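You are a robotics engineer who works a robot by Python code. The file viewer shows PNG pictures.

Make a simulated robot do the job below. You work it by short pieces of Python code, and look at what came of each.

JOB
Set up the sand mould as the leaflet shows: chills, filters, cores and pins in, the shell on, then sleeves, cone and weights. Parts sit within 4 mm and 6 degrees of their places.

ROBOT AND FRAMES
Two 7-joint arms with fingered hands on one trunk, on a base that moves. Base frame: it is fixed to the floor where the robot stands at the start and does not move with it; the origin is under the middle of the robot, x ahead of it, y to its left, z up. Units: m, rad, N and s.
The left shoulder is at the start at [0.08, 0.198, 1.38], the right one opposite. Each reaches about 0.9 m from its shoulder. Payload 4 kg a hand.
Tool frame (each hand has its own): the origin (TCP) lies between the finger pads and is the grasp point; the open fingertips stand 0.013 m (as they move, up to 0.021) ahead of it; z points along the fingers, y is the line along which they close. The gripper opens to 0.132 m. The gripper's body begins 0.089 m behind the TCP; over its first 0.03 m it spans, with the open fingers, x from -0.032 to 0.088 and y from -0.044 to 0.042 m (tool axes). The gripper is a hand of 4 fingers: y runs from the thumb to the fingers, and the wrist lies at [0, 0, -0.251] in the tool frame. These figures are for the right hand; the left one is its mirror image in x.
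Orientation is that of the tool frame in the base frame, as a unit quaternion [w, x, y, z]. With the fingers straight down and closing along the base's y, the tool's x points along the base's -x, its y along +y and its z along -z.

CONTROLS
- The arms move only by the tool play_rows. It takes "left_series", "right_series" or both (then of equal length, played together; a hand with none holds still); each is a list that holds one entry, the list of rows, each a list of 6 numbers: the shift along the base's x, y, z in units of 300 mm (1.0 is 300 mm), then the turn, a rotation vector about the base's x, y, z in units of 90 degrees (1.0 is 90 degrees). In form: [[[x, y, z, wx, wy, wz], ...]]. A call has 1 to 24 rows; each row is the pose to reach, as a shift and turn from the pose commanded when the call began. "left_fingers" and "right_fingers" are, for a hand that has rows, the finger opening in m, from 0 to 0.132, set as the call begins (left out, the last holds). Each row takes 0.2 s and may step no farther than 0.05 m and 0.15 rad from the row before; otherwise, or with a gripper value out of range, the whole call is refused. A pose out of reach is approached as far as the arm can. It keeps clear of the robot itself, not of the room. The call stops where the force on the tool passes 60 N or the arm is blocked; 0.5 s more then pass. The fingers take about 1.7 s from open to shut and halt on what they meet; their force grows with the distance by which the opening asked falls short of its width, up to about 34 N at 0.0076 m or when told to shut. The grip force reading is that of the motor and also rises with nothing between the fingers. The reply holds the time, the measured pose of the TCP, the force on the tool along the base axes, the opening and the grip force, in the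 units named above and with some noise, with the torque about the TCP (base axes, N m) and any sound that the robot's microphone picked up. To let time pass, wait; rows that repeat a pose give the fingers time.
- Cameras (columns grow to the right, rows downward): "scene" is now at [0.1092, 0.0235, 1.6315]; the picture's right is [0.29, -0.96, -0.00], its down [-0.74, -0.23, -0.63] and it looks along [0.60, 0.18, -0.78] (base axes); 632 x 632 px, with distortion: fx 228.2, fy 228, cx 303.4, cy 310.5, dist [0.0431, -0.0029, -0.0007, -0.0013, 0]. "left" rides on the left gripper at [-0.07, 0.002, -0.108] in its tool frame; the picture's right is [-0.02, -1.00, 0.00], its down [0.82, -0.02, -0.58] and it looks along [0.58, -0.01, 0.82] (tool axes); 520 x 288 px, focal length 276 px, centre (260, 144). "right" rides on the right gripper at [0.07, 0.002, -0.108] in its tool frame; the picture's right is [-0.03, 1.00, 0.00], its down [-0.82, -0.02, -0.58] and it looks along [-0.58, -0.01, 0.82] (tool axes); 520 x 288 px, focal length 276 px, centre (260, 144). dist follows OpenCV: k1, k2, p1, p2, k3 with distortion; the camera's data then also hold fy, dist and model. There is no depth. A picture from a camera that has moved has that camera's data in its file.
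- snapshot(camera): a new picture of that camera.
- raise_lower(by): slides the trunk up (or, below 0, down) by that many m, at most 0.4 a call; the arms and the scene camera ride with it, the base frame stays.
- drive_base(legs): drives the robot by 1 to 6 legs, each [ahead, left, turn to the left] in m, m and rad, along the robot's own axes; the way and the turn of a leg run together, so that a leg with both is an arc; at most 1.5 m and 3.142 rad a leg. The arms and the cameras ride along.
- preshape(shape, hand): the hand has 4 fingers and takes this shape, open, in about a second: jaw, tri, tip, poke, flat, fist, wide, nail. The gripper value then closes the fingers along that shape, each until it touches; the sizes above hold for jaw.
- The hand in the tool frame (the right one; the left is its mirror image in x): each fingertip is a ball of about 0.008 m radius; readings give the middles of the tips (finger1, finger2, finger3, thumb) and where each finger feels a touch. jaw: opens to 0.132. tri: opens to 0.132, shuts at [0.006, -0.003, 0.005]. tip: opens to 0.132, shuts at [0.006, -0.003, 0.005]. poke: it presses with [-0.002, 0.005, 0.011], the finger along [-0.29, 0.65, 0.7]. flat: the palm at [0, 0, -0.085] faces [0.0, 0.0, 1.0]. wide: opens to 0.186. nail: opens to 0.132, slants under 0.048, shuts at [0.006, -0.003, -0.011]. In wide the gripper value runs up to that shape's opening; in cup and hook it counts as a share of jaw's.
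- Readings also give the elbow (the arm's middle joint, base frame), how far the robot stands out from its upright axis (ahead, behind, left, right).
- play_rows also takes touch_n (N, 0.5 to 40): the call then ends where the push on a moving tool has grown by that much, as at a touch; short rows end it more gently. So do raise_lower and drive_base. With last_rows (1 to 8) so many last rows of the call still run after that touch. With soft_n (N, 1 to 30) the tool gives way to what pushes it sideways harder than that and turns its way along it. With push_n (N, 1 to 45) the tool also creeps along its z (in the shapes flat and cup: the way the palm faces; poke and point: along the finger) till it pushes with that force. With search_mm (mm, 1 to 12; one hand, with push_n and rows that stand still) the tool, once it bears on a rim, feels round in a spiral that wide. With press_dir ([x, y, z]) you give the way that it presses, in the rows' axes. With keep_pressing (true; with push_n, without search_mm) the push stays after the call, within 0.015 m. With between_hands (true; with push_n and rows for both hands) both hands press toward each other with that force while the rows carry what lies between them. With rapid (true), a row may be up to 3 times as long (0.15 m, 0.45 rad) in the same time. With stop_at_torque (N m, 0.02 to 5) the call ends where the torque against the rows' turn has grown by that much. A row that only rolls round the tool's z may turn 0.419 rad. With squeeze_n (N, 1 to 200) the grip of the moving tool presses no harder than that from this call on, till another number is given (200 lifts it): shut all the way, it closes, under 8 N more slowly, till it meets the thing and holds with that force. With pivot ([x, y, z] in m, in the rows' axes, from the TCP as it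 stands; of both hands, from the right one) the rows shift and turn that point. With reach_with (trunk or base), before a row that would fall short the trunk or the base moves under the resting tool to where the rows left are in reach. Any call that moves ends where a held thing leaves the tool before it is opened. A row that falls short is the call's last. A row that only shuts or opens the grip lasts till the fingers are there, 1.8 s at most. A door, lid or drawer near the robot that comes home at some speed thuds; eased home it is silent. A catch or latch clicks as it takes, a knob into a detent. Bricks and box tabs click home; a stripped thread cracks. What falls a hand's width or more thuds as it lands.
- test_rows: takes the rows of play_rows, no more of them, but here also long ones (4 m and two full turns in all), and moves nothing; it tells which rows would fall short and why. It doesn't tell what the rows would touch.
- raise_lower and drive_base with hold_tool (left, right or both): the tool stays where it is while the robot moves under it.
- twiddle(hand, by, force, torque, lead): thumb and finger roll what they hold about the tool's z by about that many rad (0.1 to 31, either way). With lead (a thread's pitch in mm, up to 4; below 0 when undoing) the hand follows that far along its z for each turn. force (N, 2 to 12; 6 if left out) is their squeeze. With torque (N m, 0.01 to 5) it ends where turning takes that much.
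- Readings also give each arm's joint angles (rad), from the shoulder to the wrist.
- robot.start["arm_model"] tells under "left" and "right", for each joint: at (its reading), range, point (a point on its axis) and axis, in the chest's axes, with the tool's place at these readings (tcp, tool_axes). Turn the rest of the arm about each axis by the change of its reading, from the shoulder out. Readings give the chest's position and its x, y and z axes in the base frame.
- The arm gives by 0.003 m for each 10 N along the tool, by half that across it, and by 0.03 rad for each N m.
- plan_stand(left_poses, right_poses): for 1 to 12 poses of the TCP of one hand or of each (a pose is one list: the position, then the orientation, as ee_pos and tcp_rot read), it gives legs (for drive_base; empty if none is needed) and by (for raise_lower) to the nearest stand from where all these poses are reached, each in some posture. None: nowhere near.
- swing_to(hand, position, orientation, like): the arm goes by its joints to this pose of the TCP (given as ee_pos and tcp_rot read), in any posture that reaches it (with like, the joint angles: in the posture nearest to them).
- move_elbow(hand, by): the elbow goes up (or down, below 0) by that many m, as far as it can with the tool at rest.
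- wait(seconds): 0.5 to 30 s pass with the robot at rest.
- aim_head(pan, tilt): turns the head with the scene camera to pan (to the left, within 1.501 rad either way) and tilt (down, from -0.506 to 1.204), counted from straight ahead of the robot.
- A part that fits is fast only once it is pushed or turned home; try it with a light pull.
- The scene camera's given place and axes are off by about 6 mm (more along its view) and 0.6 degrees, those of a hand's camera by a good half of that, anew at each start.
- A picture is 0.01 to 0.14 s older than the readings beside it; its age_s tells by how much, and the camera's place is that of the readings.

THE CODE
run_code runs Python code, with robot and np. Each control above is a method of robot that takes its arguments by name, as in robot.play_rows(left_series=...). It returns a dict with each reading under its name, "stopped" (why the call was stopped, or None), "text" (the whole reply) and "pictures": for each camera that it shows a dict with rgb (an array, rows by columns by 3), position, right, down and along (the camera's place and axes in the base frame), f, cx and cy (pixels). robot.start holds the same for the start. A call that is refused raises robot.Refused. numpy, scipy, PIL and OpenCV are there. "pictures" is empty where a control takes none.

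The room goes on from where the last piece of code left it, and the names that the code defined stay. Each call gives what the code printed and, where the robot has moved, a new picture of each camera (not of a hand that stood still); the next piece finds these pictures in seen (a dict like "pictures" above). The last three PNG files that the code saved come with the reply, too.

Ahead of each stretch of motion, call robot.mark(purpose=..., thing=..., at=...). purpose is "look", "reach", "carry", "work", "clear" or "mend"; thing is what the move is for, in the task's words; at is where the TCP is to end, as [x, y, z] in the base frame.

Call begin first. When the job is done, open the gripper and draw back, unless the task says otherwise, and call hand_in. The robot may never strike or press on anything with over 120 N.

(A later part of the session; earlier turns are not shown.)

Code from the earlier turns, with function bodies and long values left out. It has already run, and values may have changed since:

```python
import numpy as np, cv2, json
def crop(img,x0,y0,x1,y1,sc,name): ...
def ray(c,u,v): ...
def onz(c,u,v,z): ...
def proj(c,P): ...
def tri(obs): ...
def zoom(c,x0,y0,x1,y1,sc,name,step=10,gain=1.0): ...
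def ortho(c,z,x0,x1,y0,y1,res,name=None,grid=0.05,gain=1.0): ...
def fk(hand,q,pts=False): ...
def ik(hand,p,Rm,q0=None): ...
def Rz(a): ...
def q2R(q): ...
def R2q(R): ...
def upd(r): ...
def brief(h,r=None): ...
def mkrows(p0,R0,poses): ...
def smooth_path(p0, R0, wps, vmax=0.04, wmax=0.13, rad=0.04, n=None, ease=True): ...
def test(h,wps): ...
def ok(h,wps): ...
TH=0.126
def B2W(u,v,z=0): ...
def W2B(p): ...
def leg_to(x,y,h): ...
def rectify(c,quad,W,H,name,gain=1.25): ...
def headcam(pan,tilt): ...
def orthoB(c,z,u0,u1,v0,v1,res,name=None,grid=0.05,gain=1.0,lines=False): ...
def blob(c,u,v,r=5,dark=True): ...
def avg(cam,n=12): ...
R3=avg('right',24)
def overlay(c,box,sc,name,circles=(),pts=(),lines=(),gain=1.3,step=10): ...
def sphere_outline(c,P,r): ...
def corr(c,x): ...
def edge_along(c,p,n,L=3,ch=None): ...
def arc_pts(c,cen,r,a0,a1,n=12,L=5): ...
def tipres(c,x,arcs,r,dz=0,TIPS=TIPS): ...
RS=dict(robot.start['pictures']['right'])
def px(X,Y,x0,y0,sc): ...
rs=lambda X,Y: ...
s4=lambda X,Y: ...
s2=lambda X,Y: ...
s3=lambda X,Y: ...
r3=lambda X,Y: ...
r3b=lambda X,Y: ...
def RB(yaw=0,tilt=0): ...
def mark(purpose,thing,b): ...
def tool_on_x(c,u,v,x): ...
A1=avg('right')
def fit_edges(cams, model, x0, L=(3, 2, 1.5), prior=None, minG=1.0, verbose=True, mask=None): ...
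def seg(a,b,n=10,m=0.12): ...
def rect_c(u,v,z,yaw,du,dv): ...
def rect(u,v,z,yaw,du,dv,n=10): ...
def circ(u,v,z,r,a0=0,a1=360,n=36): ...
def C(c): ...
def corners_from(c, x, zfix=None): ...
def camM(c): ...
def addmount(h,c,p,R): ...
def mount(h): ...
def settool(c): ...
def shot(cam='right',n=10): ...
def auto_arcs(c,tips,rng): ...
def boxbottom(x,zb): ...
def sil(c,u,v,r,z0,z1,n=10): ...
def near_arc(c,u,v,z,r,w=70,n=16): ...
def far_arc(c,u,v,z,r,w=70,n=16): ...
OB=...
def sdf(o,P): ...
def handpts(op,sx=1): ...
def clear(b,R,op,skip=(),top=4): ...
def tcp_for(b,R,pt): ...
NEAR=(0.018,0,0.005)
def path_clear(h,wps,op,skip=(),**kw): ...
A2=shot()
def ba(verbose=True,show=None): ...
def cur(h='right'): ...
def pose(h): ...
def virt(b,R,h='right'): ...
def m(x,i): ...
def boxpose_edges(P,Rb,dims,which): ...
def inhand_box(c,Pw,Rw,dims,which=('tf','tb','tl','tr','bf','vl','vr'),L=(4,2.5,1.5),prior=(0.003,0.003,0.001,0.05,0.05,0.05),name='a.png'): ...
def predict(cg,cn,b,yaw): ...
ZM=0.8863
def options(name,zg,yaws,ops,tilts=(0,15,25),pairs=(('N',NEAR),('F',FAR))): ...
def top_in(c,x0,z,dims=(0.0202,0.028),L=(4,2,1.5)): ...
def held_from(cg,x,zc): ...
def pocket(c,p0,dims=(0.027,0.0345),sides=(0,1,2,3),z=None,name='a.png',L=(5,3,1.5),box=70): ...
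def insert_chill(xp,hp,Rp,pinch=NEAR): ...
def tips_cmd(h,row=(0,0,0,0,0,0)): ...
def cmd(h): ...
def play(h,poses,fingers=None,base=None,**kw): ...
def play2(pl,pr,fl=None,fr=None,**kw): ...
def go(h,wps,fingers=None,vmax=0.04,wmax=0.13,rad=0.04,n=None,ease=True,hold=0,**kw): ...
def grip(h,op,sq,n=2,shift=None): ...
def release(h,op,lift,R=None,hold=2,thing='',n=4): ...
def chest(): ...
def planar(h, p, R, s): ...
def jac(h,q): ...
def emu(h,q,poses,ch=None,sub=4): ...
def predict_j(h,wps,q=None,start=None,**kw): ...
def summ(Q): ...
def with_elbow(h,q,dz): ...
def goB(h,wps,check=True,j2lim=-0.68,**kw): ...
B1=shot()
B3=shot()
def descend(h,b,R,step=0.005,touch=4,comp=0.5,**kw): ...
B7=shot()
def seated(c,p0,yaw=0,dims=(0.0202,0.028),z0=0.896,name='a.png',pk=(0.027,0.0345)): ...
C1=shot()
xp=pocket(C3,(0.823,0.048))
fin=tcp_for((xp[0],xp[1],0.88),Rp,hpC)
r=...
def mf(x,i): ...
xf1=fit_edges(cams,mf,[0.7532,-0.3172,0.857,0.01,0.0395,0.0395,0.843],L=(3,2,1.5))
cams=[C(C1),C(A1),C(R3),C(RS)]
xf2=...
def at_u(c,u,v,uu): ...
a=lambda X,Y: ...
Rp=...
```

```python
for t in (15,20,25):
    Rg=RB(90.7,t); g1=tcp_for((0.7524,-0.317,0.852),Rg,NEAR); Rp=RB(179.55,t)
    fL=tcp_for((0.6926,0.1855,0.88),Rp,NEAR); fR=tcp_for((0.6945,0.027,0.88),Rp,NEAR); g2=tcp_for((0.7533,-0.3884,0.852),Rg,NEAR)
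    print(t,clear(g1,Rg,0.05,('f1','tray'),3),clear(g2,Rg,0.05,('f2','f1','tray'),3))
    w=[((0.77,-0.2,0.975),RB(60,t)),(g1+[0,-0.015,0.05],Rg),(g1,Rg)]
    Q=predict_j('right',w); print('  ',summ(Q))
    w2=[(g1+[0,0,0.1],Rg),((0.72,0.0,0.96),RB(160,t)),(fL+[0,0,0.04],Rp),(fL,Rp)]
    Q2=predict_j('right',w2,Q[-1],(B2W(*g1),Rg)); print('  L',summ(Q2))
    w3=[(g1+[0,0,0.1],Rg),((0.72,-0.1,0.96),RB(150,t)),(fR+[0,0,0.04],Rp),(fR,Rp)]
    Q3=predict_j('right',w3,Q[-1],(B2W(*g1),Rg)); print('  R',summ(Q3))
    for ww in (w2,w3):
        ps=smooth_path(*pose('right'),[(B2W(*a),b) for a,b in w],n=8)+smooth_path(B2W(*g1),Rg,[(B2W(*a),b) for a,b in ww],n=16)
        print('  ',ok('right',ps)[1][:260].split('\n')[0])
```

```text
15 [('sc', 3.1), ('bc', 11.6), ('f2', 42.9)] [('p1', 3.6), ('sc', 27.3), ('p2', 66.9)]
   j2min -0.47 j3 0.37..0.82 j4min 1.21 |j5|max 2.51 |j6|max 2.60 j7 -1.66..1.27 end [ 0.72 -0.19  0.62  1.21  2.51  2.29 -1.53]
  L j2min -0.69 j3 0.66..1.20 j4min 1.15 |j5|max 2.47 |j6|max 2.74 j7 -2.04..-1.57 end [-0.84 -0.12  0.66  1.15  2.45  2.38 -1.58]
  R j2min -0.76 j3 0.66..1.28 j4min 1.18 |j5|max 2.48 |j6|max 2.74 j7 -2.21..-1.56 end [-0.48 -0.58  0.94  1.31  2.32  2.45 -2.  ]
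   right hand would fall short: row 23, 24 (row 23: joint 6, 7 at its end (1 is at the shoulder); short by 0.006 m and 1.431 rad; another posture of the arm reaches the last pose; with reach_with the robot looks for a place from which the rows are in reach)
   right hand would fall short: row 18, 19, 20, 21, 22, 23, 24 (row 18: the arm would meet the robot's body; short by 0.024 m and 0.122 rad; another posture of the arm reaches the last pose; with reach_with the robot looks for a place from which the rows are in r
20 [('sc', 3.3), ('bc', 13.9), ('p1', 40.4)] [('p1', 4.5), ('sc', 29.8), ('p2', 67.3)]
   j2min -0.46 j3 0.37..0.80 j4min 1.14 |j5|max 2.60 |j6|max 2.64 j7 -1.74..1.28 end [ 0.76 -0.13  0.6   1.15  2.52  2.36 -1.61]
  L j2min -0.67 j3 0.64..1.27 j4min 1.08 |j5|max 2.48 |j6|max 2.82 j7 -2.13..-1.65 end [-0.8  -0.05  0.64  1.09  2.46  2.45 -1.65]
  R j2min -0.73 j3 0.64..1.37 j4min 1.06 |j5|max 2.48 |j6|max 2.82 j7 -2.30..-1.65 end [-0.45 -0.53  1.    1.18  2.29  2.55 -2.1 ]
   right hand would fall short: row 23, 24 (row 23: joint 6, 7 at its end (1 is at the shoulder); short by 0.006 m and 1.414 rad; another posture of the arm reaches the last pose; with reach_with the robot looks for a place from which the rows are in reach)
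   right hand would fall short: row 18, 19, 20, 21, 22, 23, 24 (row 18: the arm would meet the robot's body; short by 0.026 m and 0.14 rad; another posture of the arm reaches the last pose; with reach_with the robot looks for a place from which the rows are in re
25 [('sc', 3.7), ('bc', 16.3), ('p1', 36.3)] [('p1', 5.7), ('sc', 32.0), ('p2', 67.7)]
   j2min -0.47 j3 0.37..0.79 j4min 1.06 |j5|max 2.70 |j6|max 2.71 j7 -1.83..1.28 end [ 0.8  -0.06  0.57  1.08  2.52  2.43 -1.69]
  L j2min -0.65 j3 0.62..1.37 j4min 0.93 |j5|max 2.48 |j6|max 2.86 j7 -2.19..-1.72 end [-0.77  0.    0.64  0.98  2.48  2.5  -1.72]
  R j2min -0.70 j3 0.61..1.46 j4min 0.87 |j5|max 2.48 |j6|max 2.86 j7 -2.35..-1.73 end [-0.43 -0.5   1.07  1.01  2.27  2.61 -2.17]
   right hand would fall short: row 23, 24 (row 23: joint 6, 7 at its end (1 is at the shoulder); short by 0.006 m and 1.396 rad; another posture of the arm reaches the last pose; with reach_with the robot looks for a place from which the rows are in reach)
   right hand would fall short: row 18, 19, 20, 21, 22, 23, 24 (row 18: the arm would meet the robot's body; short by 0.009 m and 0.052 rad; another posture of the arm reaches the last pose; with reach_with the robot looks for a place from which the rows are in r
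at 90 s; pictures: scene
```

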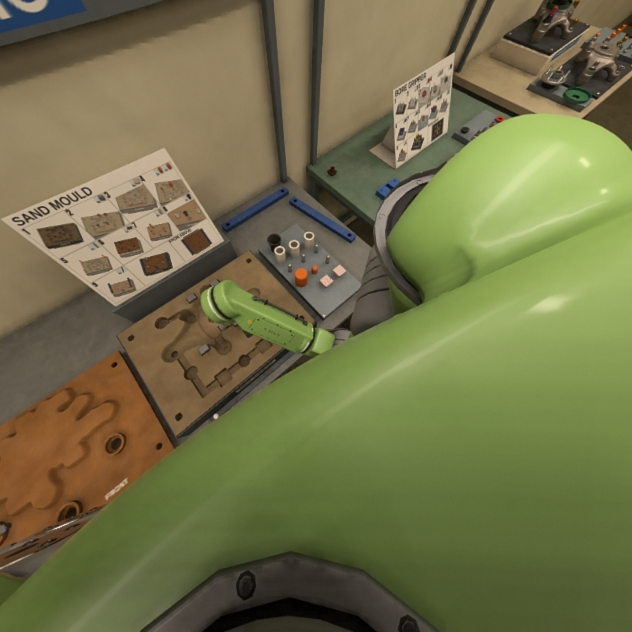

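```python
t=22
Rg=RB(90.7,t); g1=tcp_for((0.7524,-0.317,0.852),Rg,NEAR); Rp=RB(179.55,t)
fL=tcp_for((0.6926,0.1855,0.88),Rp,NEAR); fR=tcp_for((0.6945,0.027,0.88),Rp,NEAR); g2=tcp_for((0.7533,-0.3884,0.852),Rg,NEAR)
w=[((0.79,-0.18,0.975),RB(60,t)),(g1+[0,-0.018,0.045],Rg),(g1,Rg)]
Q=predict_j('right',w); print('  ',summ(Q))
for f in (fL,fR):
    w2=[(g1+[0,0,0.09],Rg),((0.78,-0.13,0.965),RB(140,t)),(f+[0.035,-0.05,0.055],Rp),(f+[0,0,0.03],Rp),(f,Rp)]
    Q2=predict_j('right',w2,Q[-1],(B2W(*g1),Rg)); print('  ',summ(Q2))
print(path_clear('right',w,0.05,rad=0.06))
```

```text
j2min -0.43 j3 0.37..0.75 j4min 1.11 |j5|max 2.64 |j6|max 2.65 j7 -1.77..1.28 end [ 0.78 -0.1   0.57  1.13  2.51  2.4  -1.65]
   j2min -0.48 j3 0.61..1.29 j4min 0.88 |j5|max 2.47 |j6|max 2.84 j7 -2.26..-1.69 end [-0.79 -0.02  0.61  1.07  2.46  2.48 -1.69]
   j2min -0.62 j3 0.62..1.38 j4min 0.86 |j5|max 2.47 |j6|max 2.84 j7 -2.44..-1.68 end [-0.44 -0.52  1.02  1.12  2.27  2.58 -2.13]
[('sc', 3.4), ('f1', 3.5), ('tray', 6.5), ('bc', 14.8)]
at 90 s; pictures: none, as the robot has not moved
```

```python
t=20
Rg=RB(90.7,t); g1=tcp_for((0.7524,-0.317,0.852),Rg,NEAR)
mark('reach','first filter',g1)
r=goB('right',[((0.79,-0.18,0.975),RB(60,t)),(g1+[0,-0.018,0.045],Rg)],vmax=0.04,rad=0.08)
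F1=shot()
FD=(0.0395,0.0392)
xg=top_in(F1,[0.7534,-0.317,0.012],0.8567,FD)
overlay(C(F1),(120,0,440,160),4,'a.png',lines=rect(xg[0],xg[1],0.8567,xg[2],*FD),gain=1.0);
```

```text
pred j2min -0.42 j3 0.38..0.76 j4min 1.13 |j5|max 2.60 |j6|max 2.62 j7 -1.78..1.22 end [ 0.79 -0.15  0.74  1.13  2.36  2.57 -1.78]
right t 93.1 p [ 0.7845 -0.225   0.9067] z [-0.0494  0.3399 -0.9392] yaw 98.0 F [-0.2, -0.2, 0.9] T [0.0, -0.02, 0.01] w 0.0504 gf 0.0 stop None
  bench [ 0.75   -0.3218  0.9067] aim [ 0.7522 -0.3198  0.9079] q [0.798, -0.162, 0.757, 1.119, 2.353, 2.578, -1.792]
  n 40 med|res| 0.39 out 5
  top [ 0.7524 -0.3184] yaw 1.0
at 93 s; pictures: scene, right, a.png
```

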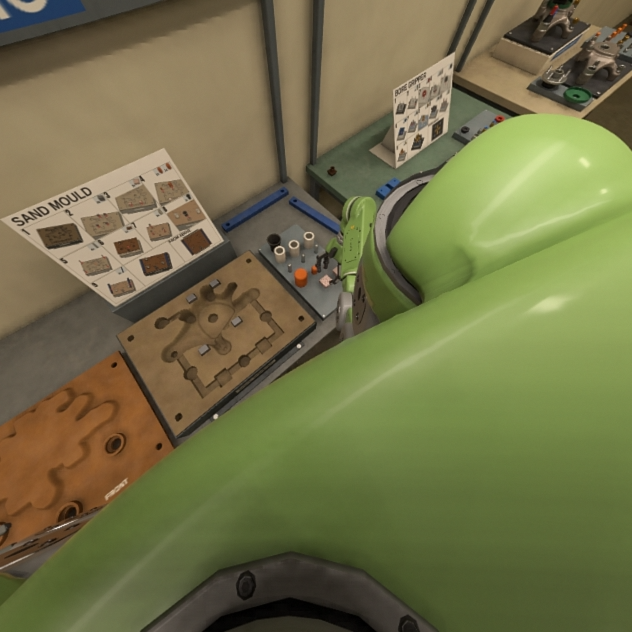

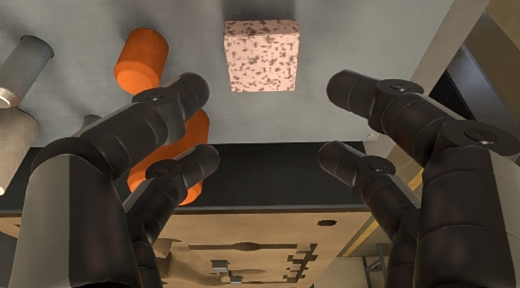

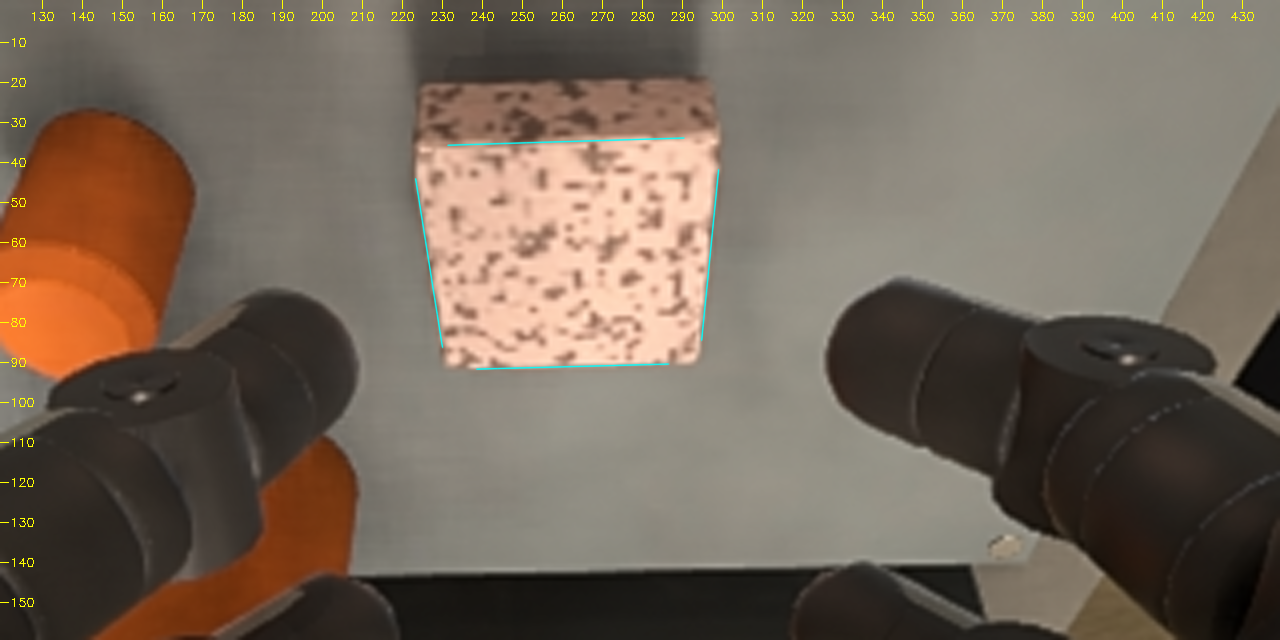

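```python
Rg=RB(90.9,t); g1=tcp_for((0.7528,-0.3178,0.8518),Rg,NEAR)
r=goB('right',[(g1,Rg)],vmax=0.014)
r=grip('right',0.028,10)
F2=shot()
xg=top_in(F2,[0.7528,-0.318,0.012],0.8567,FD)
hpF,hRF=held_from(F2,xg,0.850); print(hpF)
overlay(C(F2),(160,0,380,160),5,'a.png',lines=rect(xg[0],xg[1],0.8567,xg[2],*FD),gain=1.0);
```

```text
pred j2min -0.15 j3 0.59..0.72 j4min 1.13 |j5|max 2.51 |j6|max 2.54 j7 -1.75..-1.62 end [ 0.76 -0.12  0.59  1.16  2.51  2.37 -1.62]
right t 94.3 p [ 0.7849 -0.2066  0.8618] z [-0.05    0.3394 -0.9392] yaw 98.1 F [0.7, 0.3, -0.2] T [0.01, -0.04, 0.02] w 0.0504 gf 0.1 stop None
  bench [ 0.7527 -0.3036  0.8618] aim [ 0.7526 -0.3026  0.8627] q [0.764, -0.126, 0.593, 1.154, 2.506, 2.375, -1.627]
right t 95.4 p [ 0.7846 -0.2065  0.862 ] z [-0.0494  0.3393 -0.9394] yaw 98.1 F [-0.1, 0.4, -0.1] T [0.01, 0.0, -0.02] w 0.0297 gf 9.6 stop None
  tips [[0.0188, 0.0261, 0.0046], [-0.0182, 0.0084, 0.0005], [-0.0183, -0.009, -0.0001], [0.0194, -0.0253, 0.0051]] touch [[0.0178, 0.0197, 0.0055], None, None, [0.0187, -0.02, 0.0054]]
  n 40 med|res| 0.27 out 8
  top [ 0.7525 -0.3179] yaw 0.2
[0.0176 0.0002 0.0063]
at 95 s; pictures: scene, right, a.png
```

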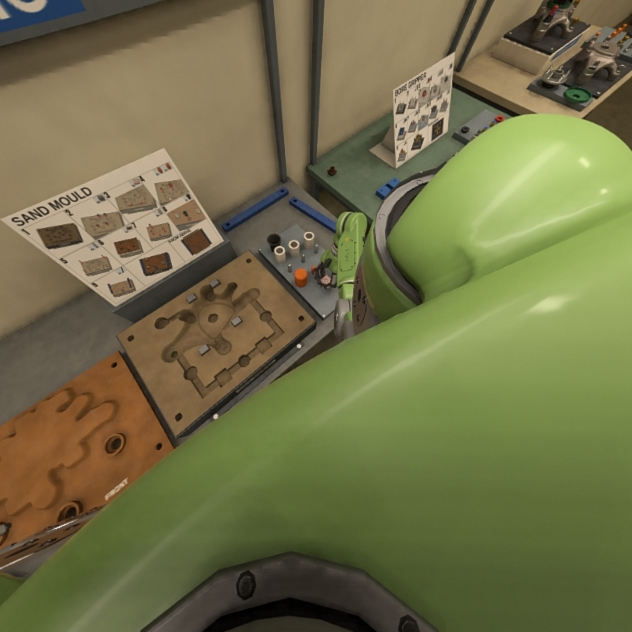

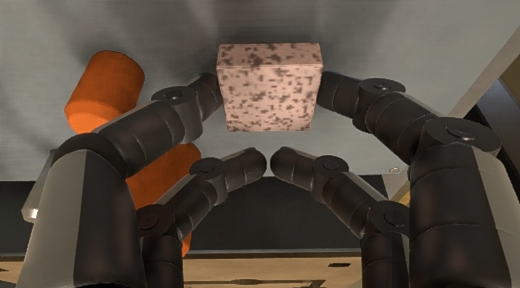

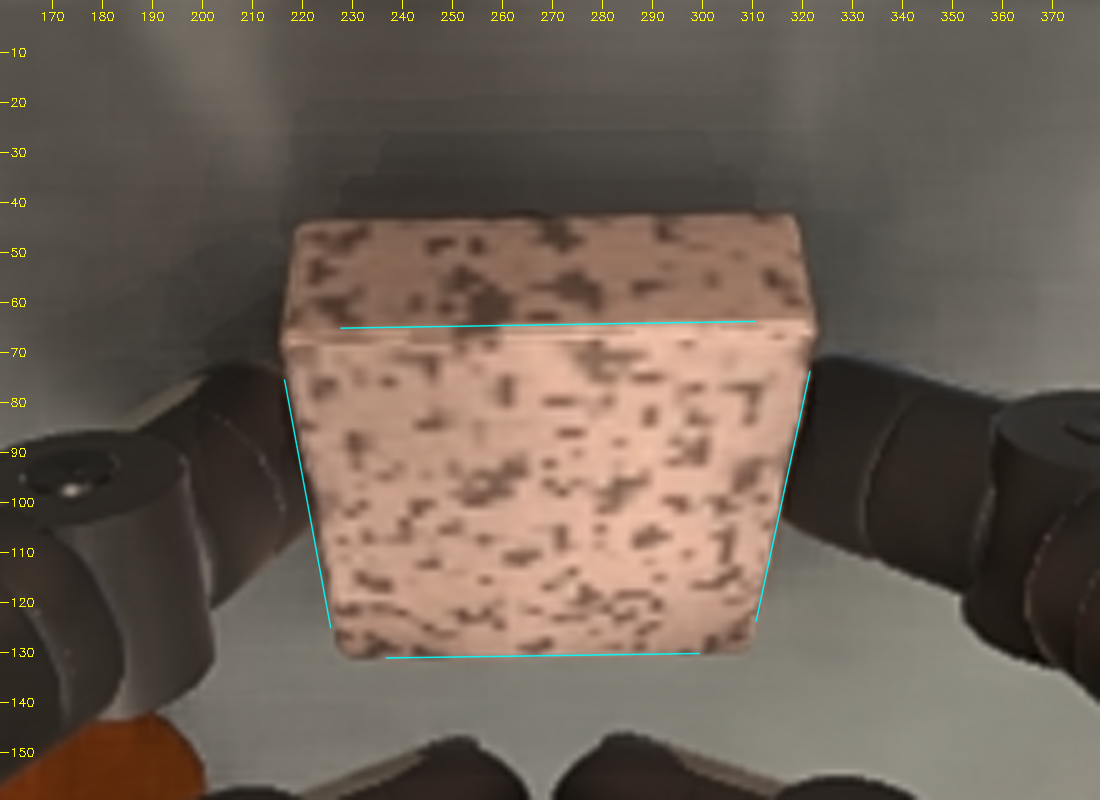

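```python
xg[2]=np.radians(0.6); hpF,hRF=held_from(F2,xg,0.850)
Rp=Rz(TH+np.pi/2-0.008)@hRF.T
def view_of(hov,Rp,p,dims,z=None): print(np.round(proj(virt(hov,Rp),np.array(rect_c(p[0],p[1],ZM if z is None else z,0,*dims)))).tolist())
hov=tcp_for((0.6926+0.016,0.1855-0.052,ZM+0.007+0.035),Rp,hpF); view_of(hov,Rp,(0.6926,0.1855),(0.044,0.044))
mark('carry','first filter to the left pocket',(0.678,0.1855,0.893))
r=goB('right',[(g1+[0,-0.005,0.085],Rg),((0.78,-0.13,0.965),RB(140,t)),((0.72,0.05,0.955),Rp),(hov,Rp)],vmax=0.04,rad=0.05)
F3=shot()
xp=pocket(F3,(0.6926,0.1855),dims=(0.0445,0.0445))
```

```text
[[220.0, 89.0], [151.0, 90.0], [120.0, 27.0], [207.0, 25.0]]
  pred j2min -0.53 j3 0.66..1.31 j4min 0.94 |j5|max 2.44 |j6|max 2.82 j7 -2.28..-1.68 end [-0.68 -0.27  0.98  1.04  2.21  2.73 -1.99]
right t 99.5 p [0.6722 0.2205 0.9379] z [-0.3413 -0.0439 -0.939 ] yaw -172.6 F [-0.1, -0.6, 0.5] T [0.0, -0.03, -0.01] w 0.0298 gf 8.9 stop None
  bench [0.6946 0.1342 0.9379] aim [0.6942 0.1337 0.9403] q [-0.682, -0.283, 1.011, 1.019, 2.232, 2.702, -1.967]
  n 40 med|res| 0.55 out 11
  pocket [0.6947 0.1861] was [0.6926 0.1855]
at 99 s; pictures: scene, right, a.png
```

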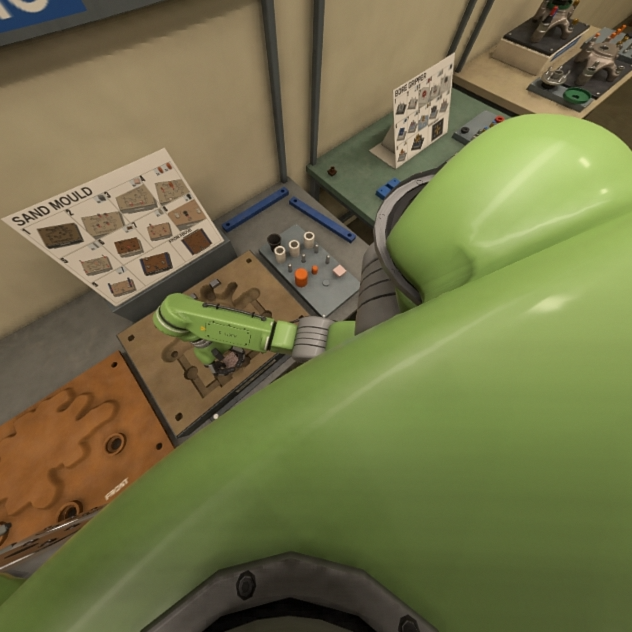

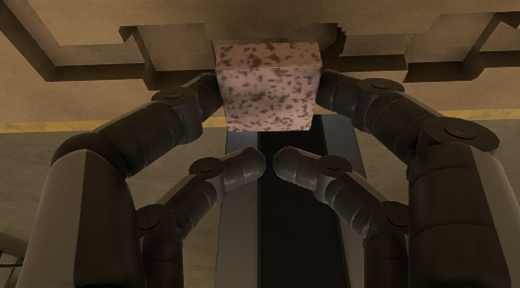

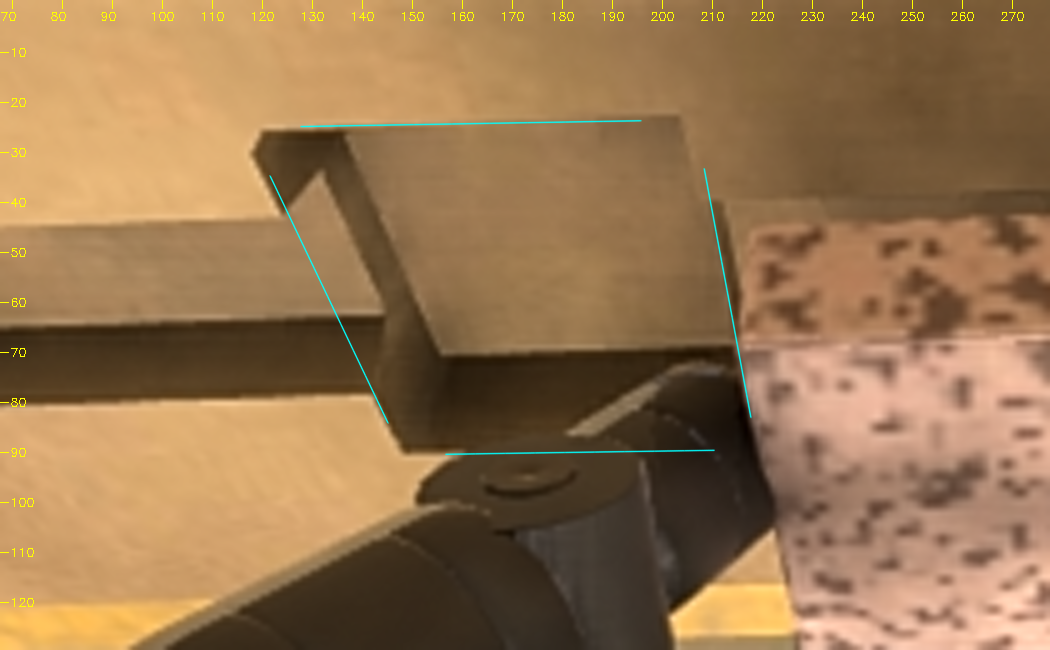

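```python
d=C(F3); cs=[W2B(onz(d,*q,ZM)) for q in [(118,25.7),(203.4,22.5),(148,89.7)]]; print(cs)
xp=np.array([(cs[1][0]+cs[2][0])/2,(cs[1][1]+cs[2][1])/2]); print(xp)
xp=0.5*(xp+np.array([0.6926,0.1855]))
fin=tcp_for((xp[0],xp[1],ZM+0.007+0.005),Rp,hpF)
r=goB('right',[(fin+[0,0,0.012],Rp),(fin,Rp)],vmax=0.018,rad=0.01)
F4=shot(); d=C(F4); Pw=F4['tp']+F4['tR']@hpF; print('filter',W2B(Pw))
overlay(d,(180,0,360,130),6,'a.png',lines=rect(xp[0],xp[1],ZM,-0.008,0.0445,0.0445),gain=1.6);
```

```text
[array([0.7166, 0.2078, 0.8863]), array([0.7172, 0.1651, 0.8863]), array([0.6732, 0.2084, 0.8863])]
[0.6952 0.1867]
  pred j2min -0.27 j3 0.75..0.98 j4min 1.03 |j5|max 2.40 |j6|max 2.69 j7 -1.94..-1.71 end [-0.8  -0.1   0.75  1.05  2.4   2.53 -1.71]
right t 101.2 p [0.6499 0.2703 0.9099] z [-0.3426 -0.0421 -0.9386] yaw -172.7 F [0.0, 0.0, -0.8] T [0.01, 0.02, 0.0] w 0.0297 gf 9.2 stop None
  bench [0.6788 0.1865 0.9099] aim [0.6795 0.1864 0.9103] q [-0.799, -0.11, 0.785, 1.011, 2.433, 2.491, -1.688]
filter [0.6931 0.1863 0.8979]
at 101 s; pictures: scene, right, a.png
```

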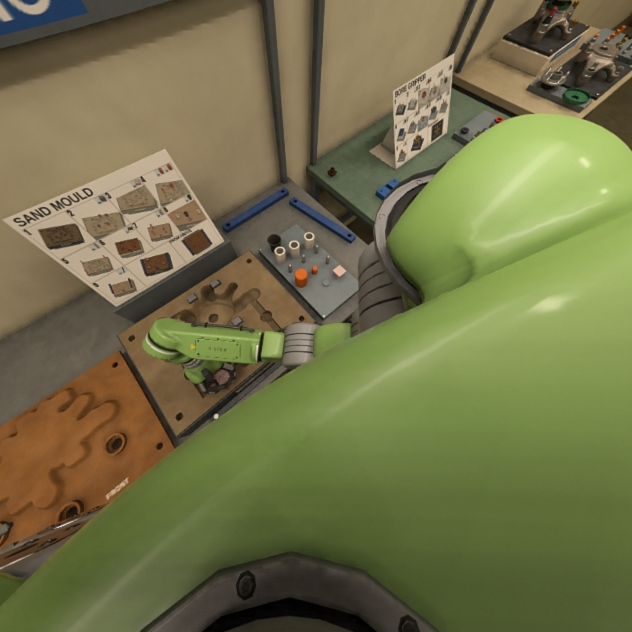

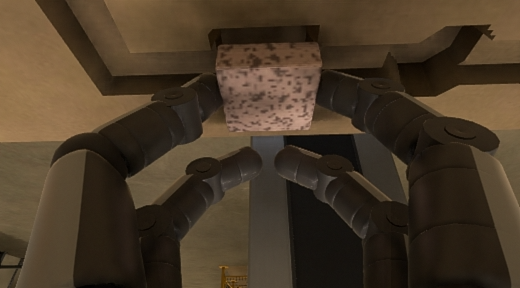

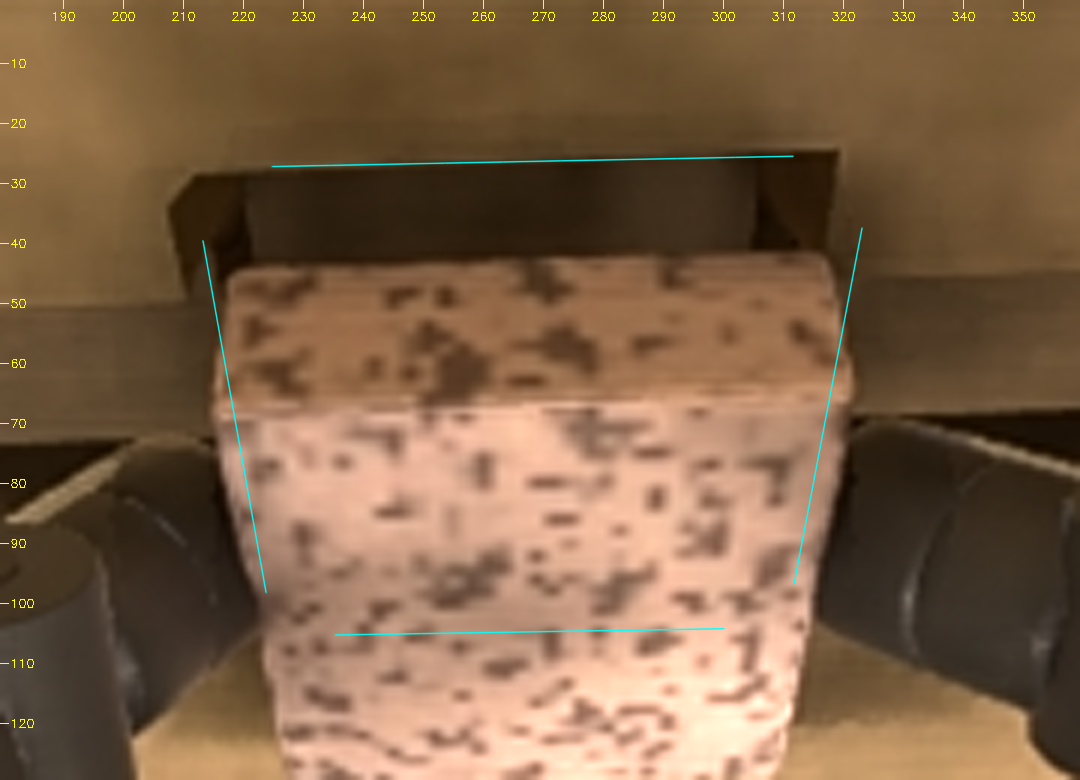

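```python
def rim_fit(c,xp,dims,side,frac=0.25,z=None,name='a.png',L=(6,3,1.5)):
    # near edge (toward the camera) and the first part of both side edges
    z=ZM if z is None else z; d=C(c)
    def mk(x,i):
        Cc=rect_c(x[0],x[1],z,-0.008,*dims); a,b,c_,e=[Cc[(side+k)%4] for k in range(4)]
        return [seg(a,b,10,0.15),seg(b+(c_-b)*0.1,b+(c_-b)*frac,6,0),seg(a+(e-a)*0.1,a+(e-a)*frac,6,0)]
    x=fit_edges([d],mk,xp[:2],L=L); overlay(d,(180,0,360,130),6,name,lines=mk(x,0),gain=1.6); print('  rim',x,'was',xp[:2]); return x
xp2=rim_fit(F4,xp,(0.0445,0.0445),2,0.22)
fin=tcp_for((xp2[0],xp2[1],0.88),Rp,hpF); fin[2]+=0.883-(B2W(*fin)+Rp@np.array(NEAR))[2]; print(fin,clear(fin,Rp,0.05,top=1))
print(W2B(cmd('right')[0]),W2B(pose('right')[0]))
```

```text
n 22 med|res| 0.28 out 2
  rim [0.6939 0.188 ] was [0.6939 0.1861]
[0.6796 0.1883 0.8939] [('mould', -13.5)]
[0.6795 0.1862 0.9101] [0.6788 0.1865 0.9099]
at 101 s; pictures: scene, a.png
```

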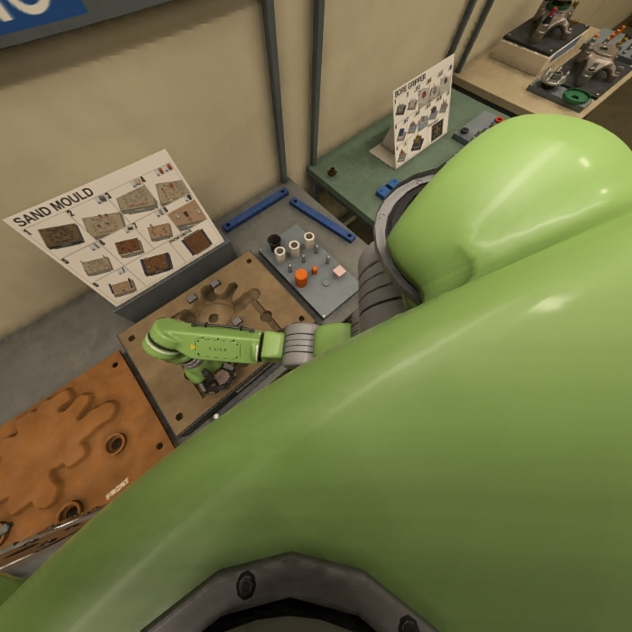

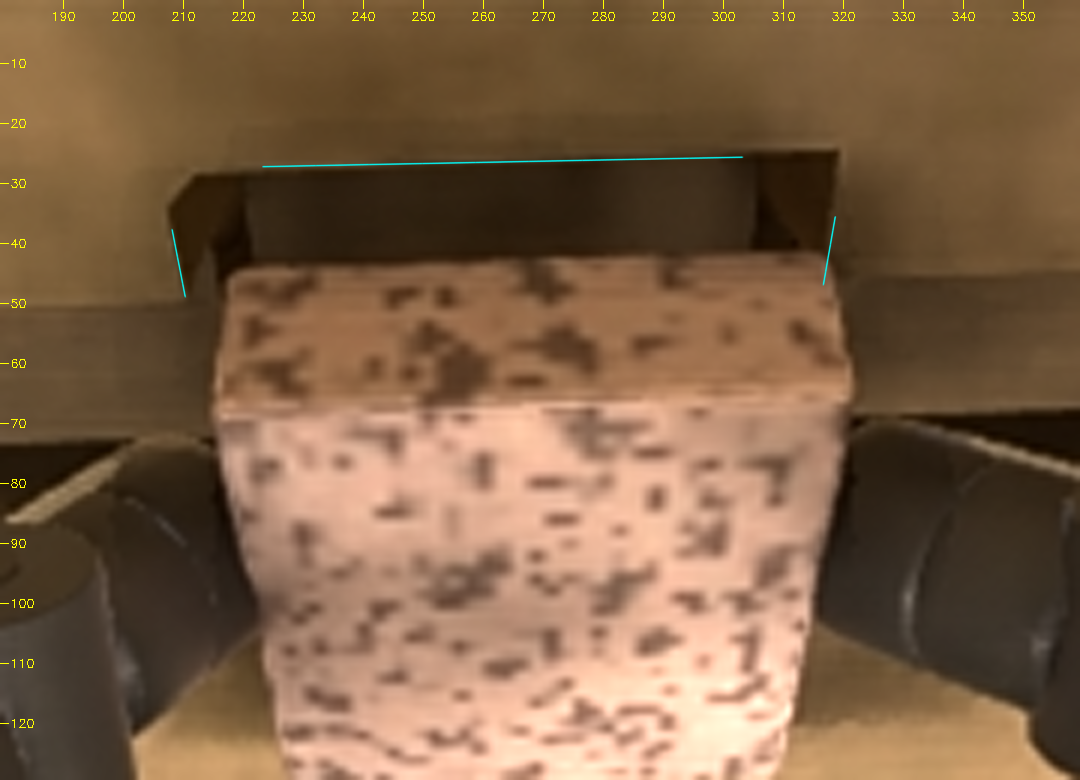

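```python
def descend(h,b,R,step=0.005,touch=4,comp=0.7,**kw):
    p0,R0=cmd(h); pm,_=pose(h); e=pm-p0; p1=B2W(*b)-comp*np.array([e[0],e[1],0]); n=max(2,int(np.ceil(abs(p1[2]-p0[2])/step)))
    print('  track err mm',np.round(W2B(e)*1000,1))
    ps=[]
    zs=list(p0[2]+(p1[2]-p0[2])*np.arange(1,n+1)/n)
    if np.linalg.norm((p1-p0)[:2])>0.0008: zs=[p0[2]-0.001]+zs
    for z in zs:
        p=p1.copy(); p[2]=z; ps.append((p,R))
    r=play(h,ps[:24],base=(p0,R0),touch_n=touch,**kw); brief(h); print('  at',W2B(pose(h)[0]),'aim',np.array(b)); return r
r=descend('right',fin,Rp,step=0.004,touch=4)
F5=shot(); zoom(F5,150,0,390,170,5,'a.png',gain=1.7);
```

```text
track err mm [-0.8  0.3 -0.2]
right t 102.9 p [0.6501 0.2713 0.8943] z [-0.3409 -0.0418 -0.9392] yaw -172.6 F [-1.3, -0.7, 3.1] T [-0.02, 0.0, 0.09] w 0.0298 gf 8.4 stop None
  at [0.679  0.1875 0.8943] aim [0.6796 0.1883 0.8939]
at 103 s; pictures: scene, right, a.png
```

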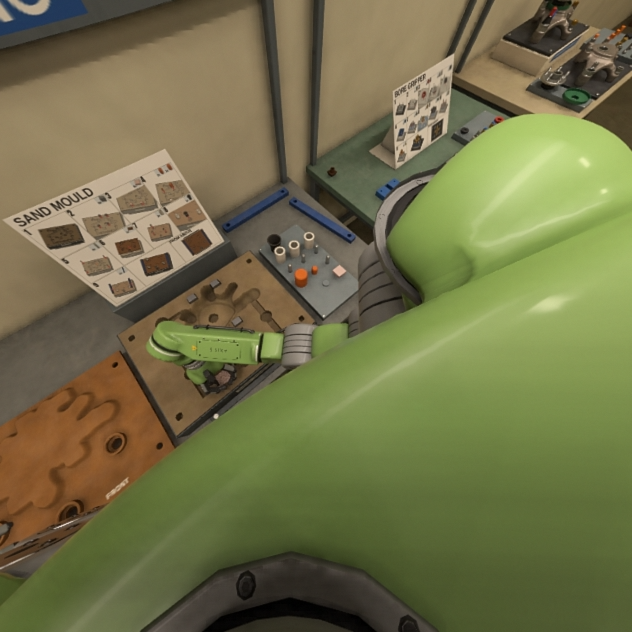

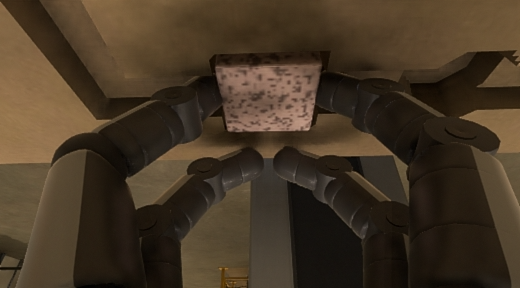

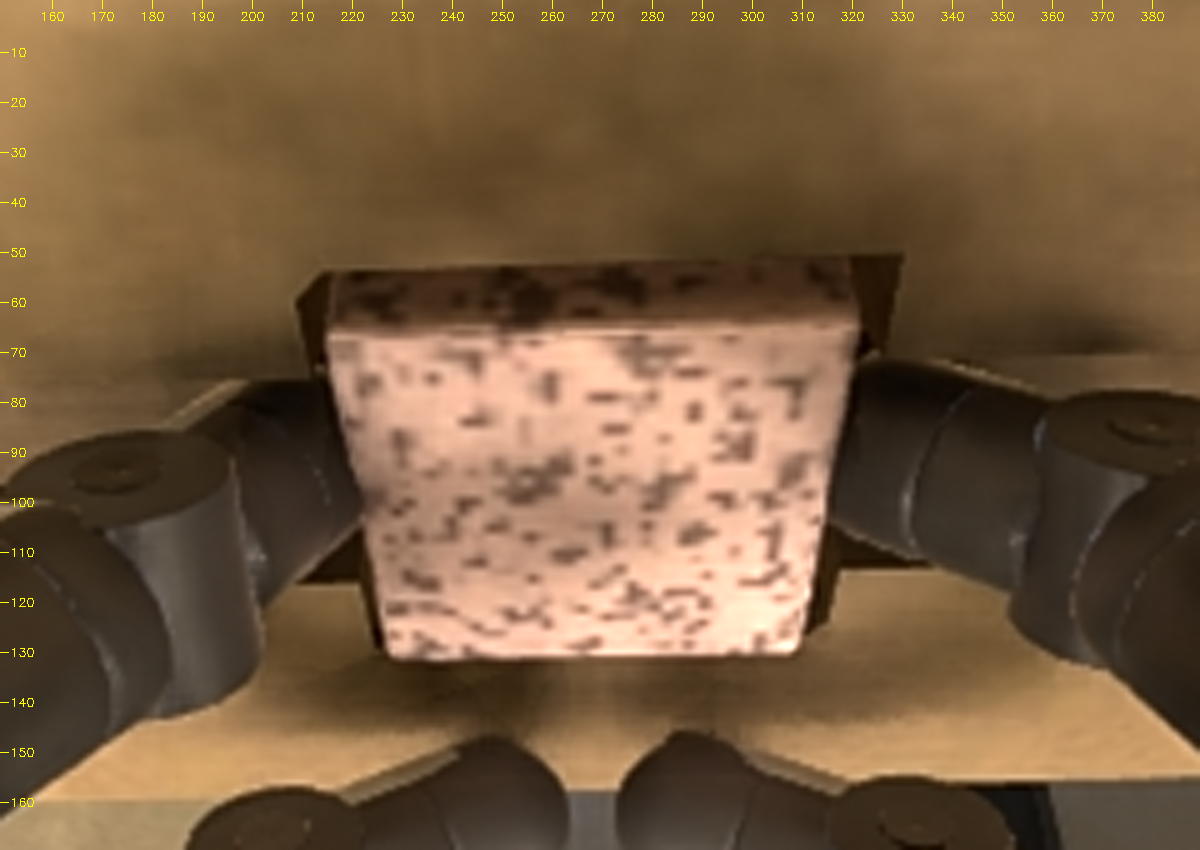

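```python
def release(h,op,lift,R=None,hold=2,thing='',n=4,ease_up=0.0):
    p0,R0=cmd(h); R=R0 if R is None else R
    tgt=p0+B2W(*lift); robot.mark(purpose='clear',thing=thing,at=[float(x) for x in tgt])
    p1=p0+[0,0,ease_up]
    ps=[(p1,R0)]*hold+smooth_path(p1,R0,[(p0+[0,0,0.02],R0),(tgt,R)],n=n,vmax=0.02,rad=0.01)
    r=play(h,ps,fingers=op,base=(p0,R0)); brief(h); return r
r=release('right',0.05,(0.025,-0.02,0.055),thing='first filter',hold=3,n=6,ease_up=0.001)
F6=shot(); xs=seated(F6,xp2,z0=0.880,dims=FD,pk=(0.0445,0.0445))
```

```text
right t 105.1 p [0.6791 0.2548 0.9486] z [-0.3434 -0.0408 -0.9383] yaw -172.8 F [0.2, 0.1, 0.0] T [0.02, 0.02, 0.03] w 0.05 gf 0.1 stop None
  n 40 med|res| 0.65 out 11
  top at [0.6907 0.1861] yaw 0.6
at 105 s; pictures: scene, right, a.png
```

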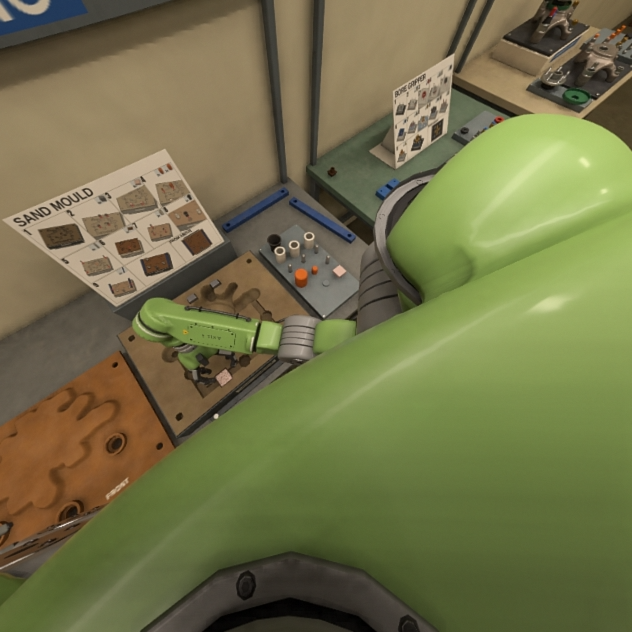

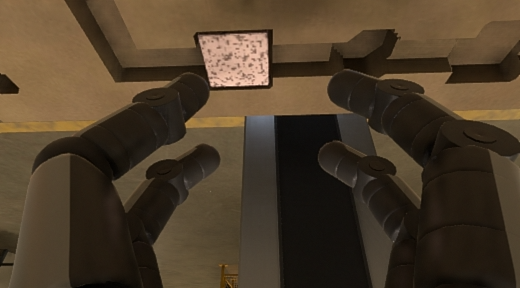

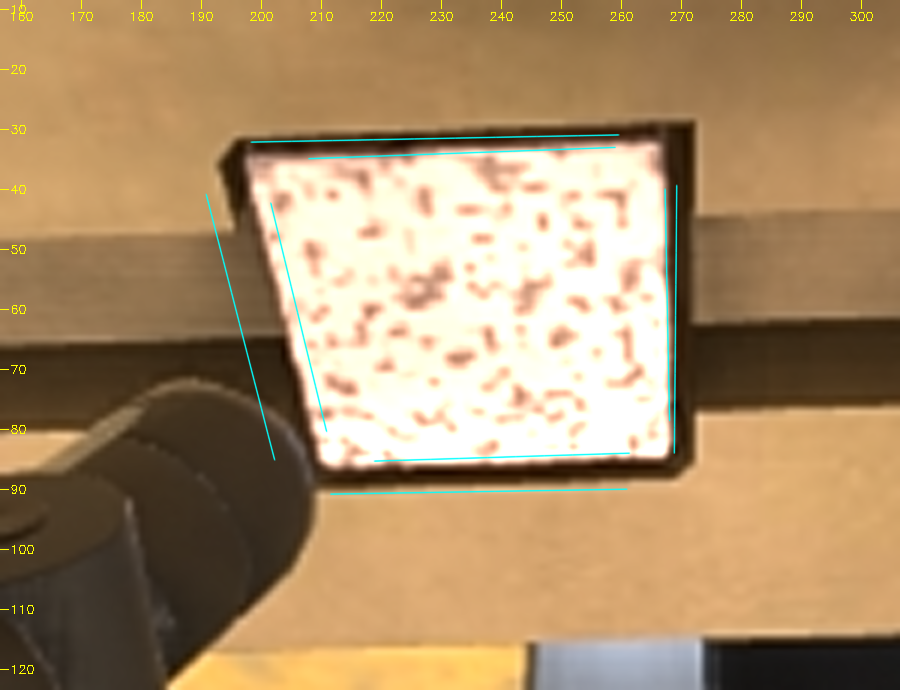

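```python
print('floor',at_u(F3,156,70.3,W2B(onz(C(F3),148,89.7,ZM))[0]),'runner',at_u(F3,120,63.5,W2B(onz(C(F3),120,78.7,ZM))[0]))
d=C(F6)
xk=fit_edges([d],lambda x,i:[rect(x[0],x[1],ZM,-0.008,x[2],x[3])[k] for k in (0,2)]+[seg(*rect_c(x[0],x[1],ZM,-0.008,x[2],x[3])[k:k+2] if k<3 else [rect_c(x[0],x[1],ZM,-0.008,x[2],x[3])[j] for j in (3,0)],40,0.0)[sl] for k,sl in ((1,slice(31,37)),(3,slice(2,9)),(3,slice(32,37)))],[0.695,0.1865,0.044,0.044],L=(2,1.5,1)); print('pocket',xk)
for c,x0 in ((F6,[0.693,0.186,0.884,0.01]),):
    x=fit_edges([C(c)],lambda x,i:rect(*x,*FD),x0,L=(3,2,1.5)); print('filter',x)
x=fit_edges([C(F1)],lambda x,i:rect(*x,*FD),[0.7524,-0.3184,0.8567,0.01],L=(3,2,1.5)); print('same fit on the tray',x)
S7=shot('scene')
x=fit_edges([C(F6),C(S7)],lambda x,i:rect(*x),[0.693,0.186,0.884,0.01,*FD],L=(2,1.5,1.2)); print('two views',x)
zoom(F6,170,10,300,110,9,'a.png',gain=1.0); zoom(S7,195,345,255,405,14,'b.png',gain=1.2);
```

```text
floor [0.6732 0.2071 0.8682] runner [0.6826 0.2259 0.8723]
  n 38 med|res| 0.19 out 0
pocket [0.6947 0.1861 0.0443 0.0444]
  n 40 med|res| 0.21 out 0
filter [0.694  0.1862 0.8845 0.0157]
  n 40 med|res| 0.20 out 6
same fit on the tray [ 0.7523 -0.317   0.8551  0.0235]
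  n 80 med|res| 0.15 out 0
two views [0.6934 0.1863 0.8837 0.0147 0.0393 0.0396]
at 105 s; pictures: a.png, b.png
```

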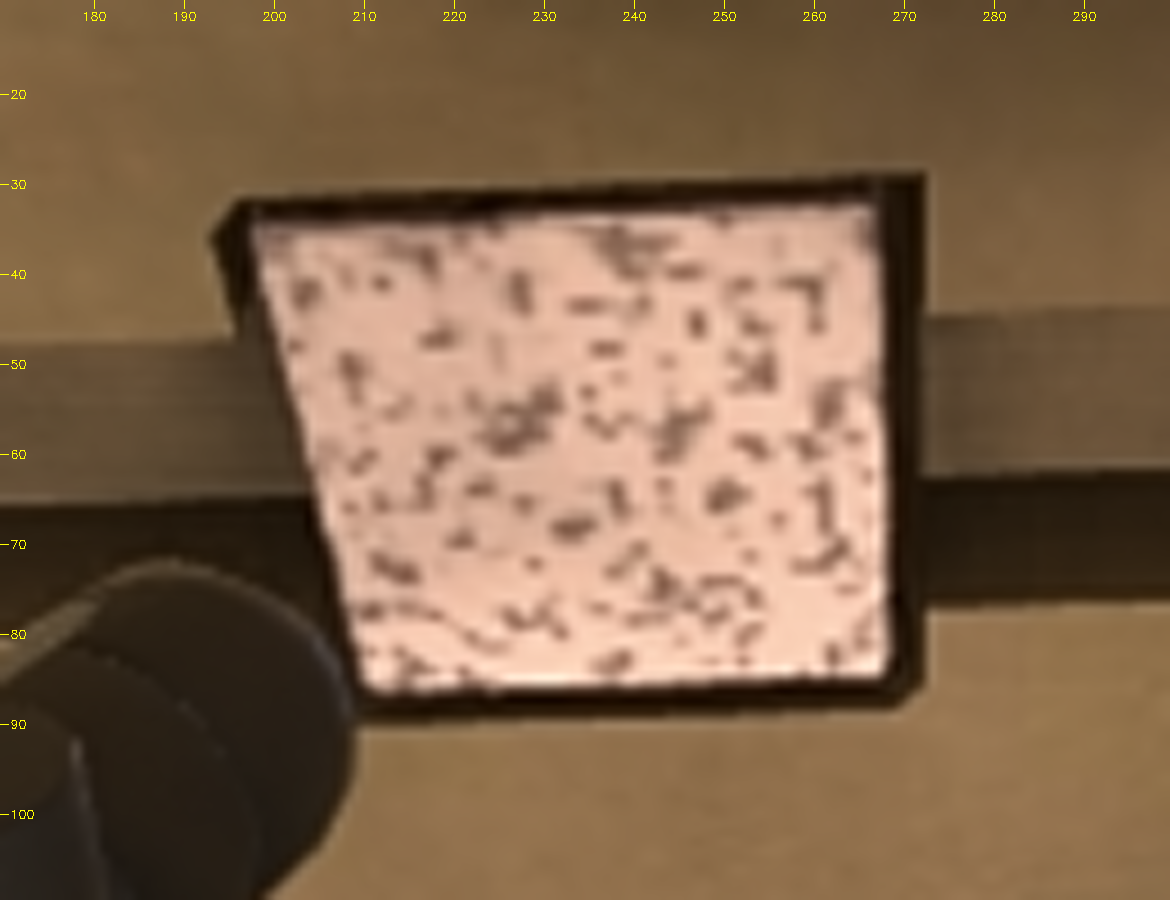

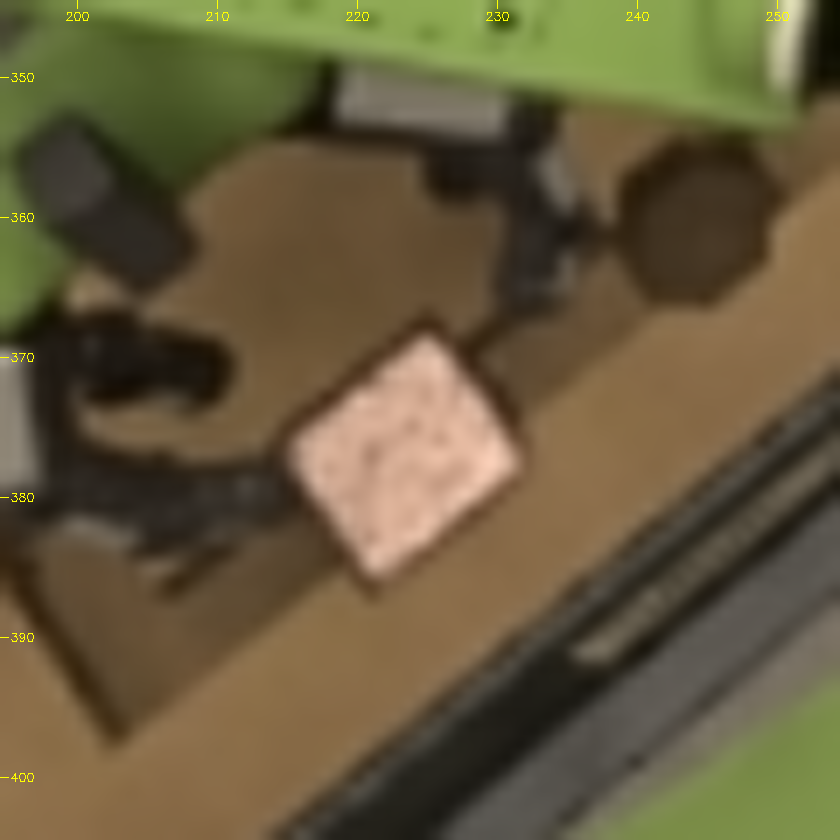

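```python
del OB['f1']
Rg=RB(91.0,t); g2=tcp_for((0.7536,-0.3888,0.8518),Rg,NEAR)
mark('reach','second filter',g2)
w=[((0.77,-0.1,0.968),RB(145,t)),((0.76,-0.30,0.965),RB(105,t)),(g2+[0,-0.016,0.045],Rg)]
print(path_clear('right',w,0.05,rad=0.06))
r=goB('right',w,vmax=0.04,rad=0.06)
G1=shot()
xg=top_in(G1,[0.7536,-0.3888,0.015],0.8567,FD)
overlay(C(G1),(120,0,440,160),4,'a.png',lines=rect(xg[0],xg[1],0.8567,xg[2],*FD),gain=1.0);
```

```text
[('p1', 28.1), ('f2', 33.1), ('mould', 41.7), ('bc', 44.0)]
  pred j2min -0.53 j3 0.73..1.34 j4min 0.85 |j5|max 2.42 |j6|max 2.77 j7 -2.20..-1.82 end [ 0.9   0.05  0.73  0.85  2.42  2.45 -1.82]
right t 109.0 p [ 0.7953 -0.2936  0.9075] z [-0.0518  0.3395 -0.9392] yaw 98.1 F [-0.4, 0.6, -0.3] T [-0.02, -0.03, -0.02] w 0.05 gf 0.1 stop None
  bench [ 0.7521 -0.3913  0.9075] aim [ 0.7533 -0.3896  0.9077] q [0.899, 0.033, 0.763, 0.831, 2.419, 2.447, -1.817]
  n 40 med|res| 0.29 out 4
  top [ 0.7532 -0.3901] yaw 0.8
at 109 s; pictures: scene, right, a.png
```

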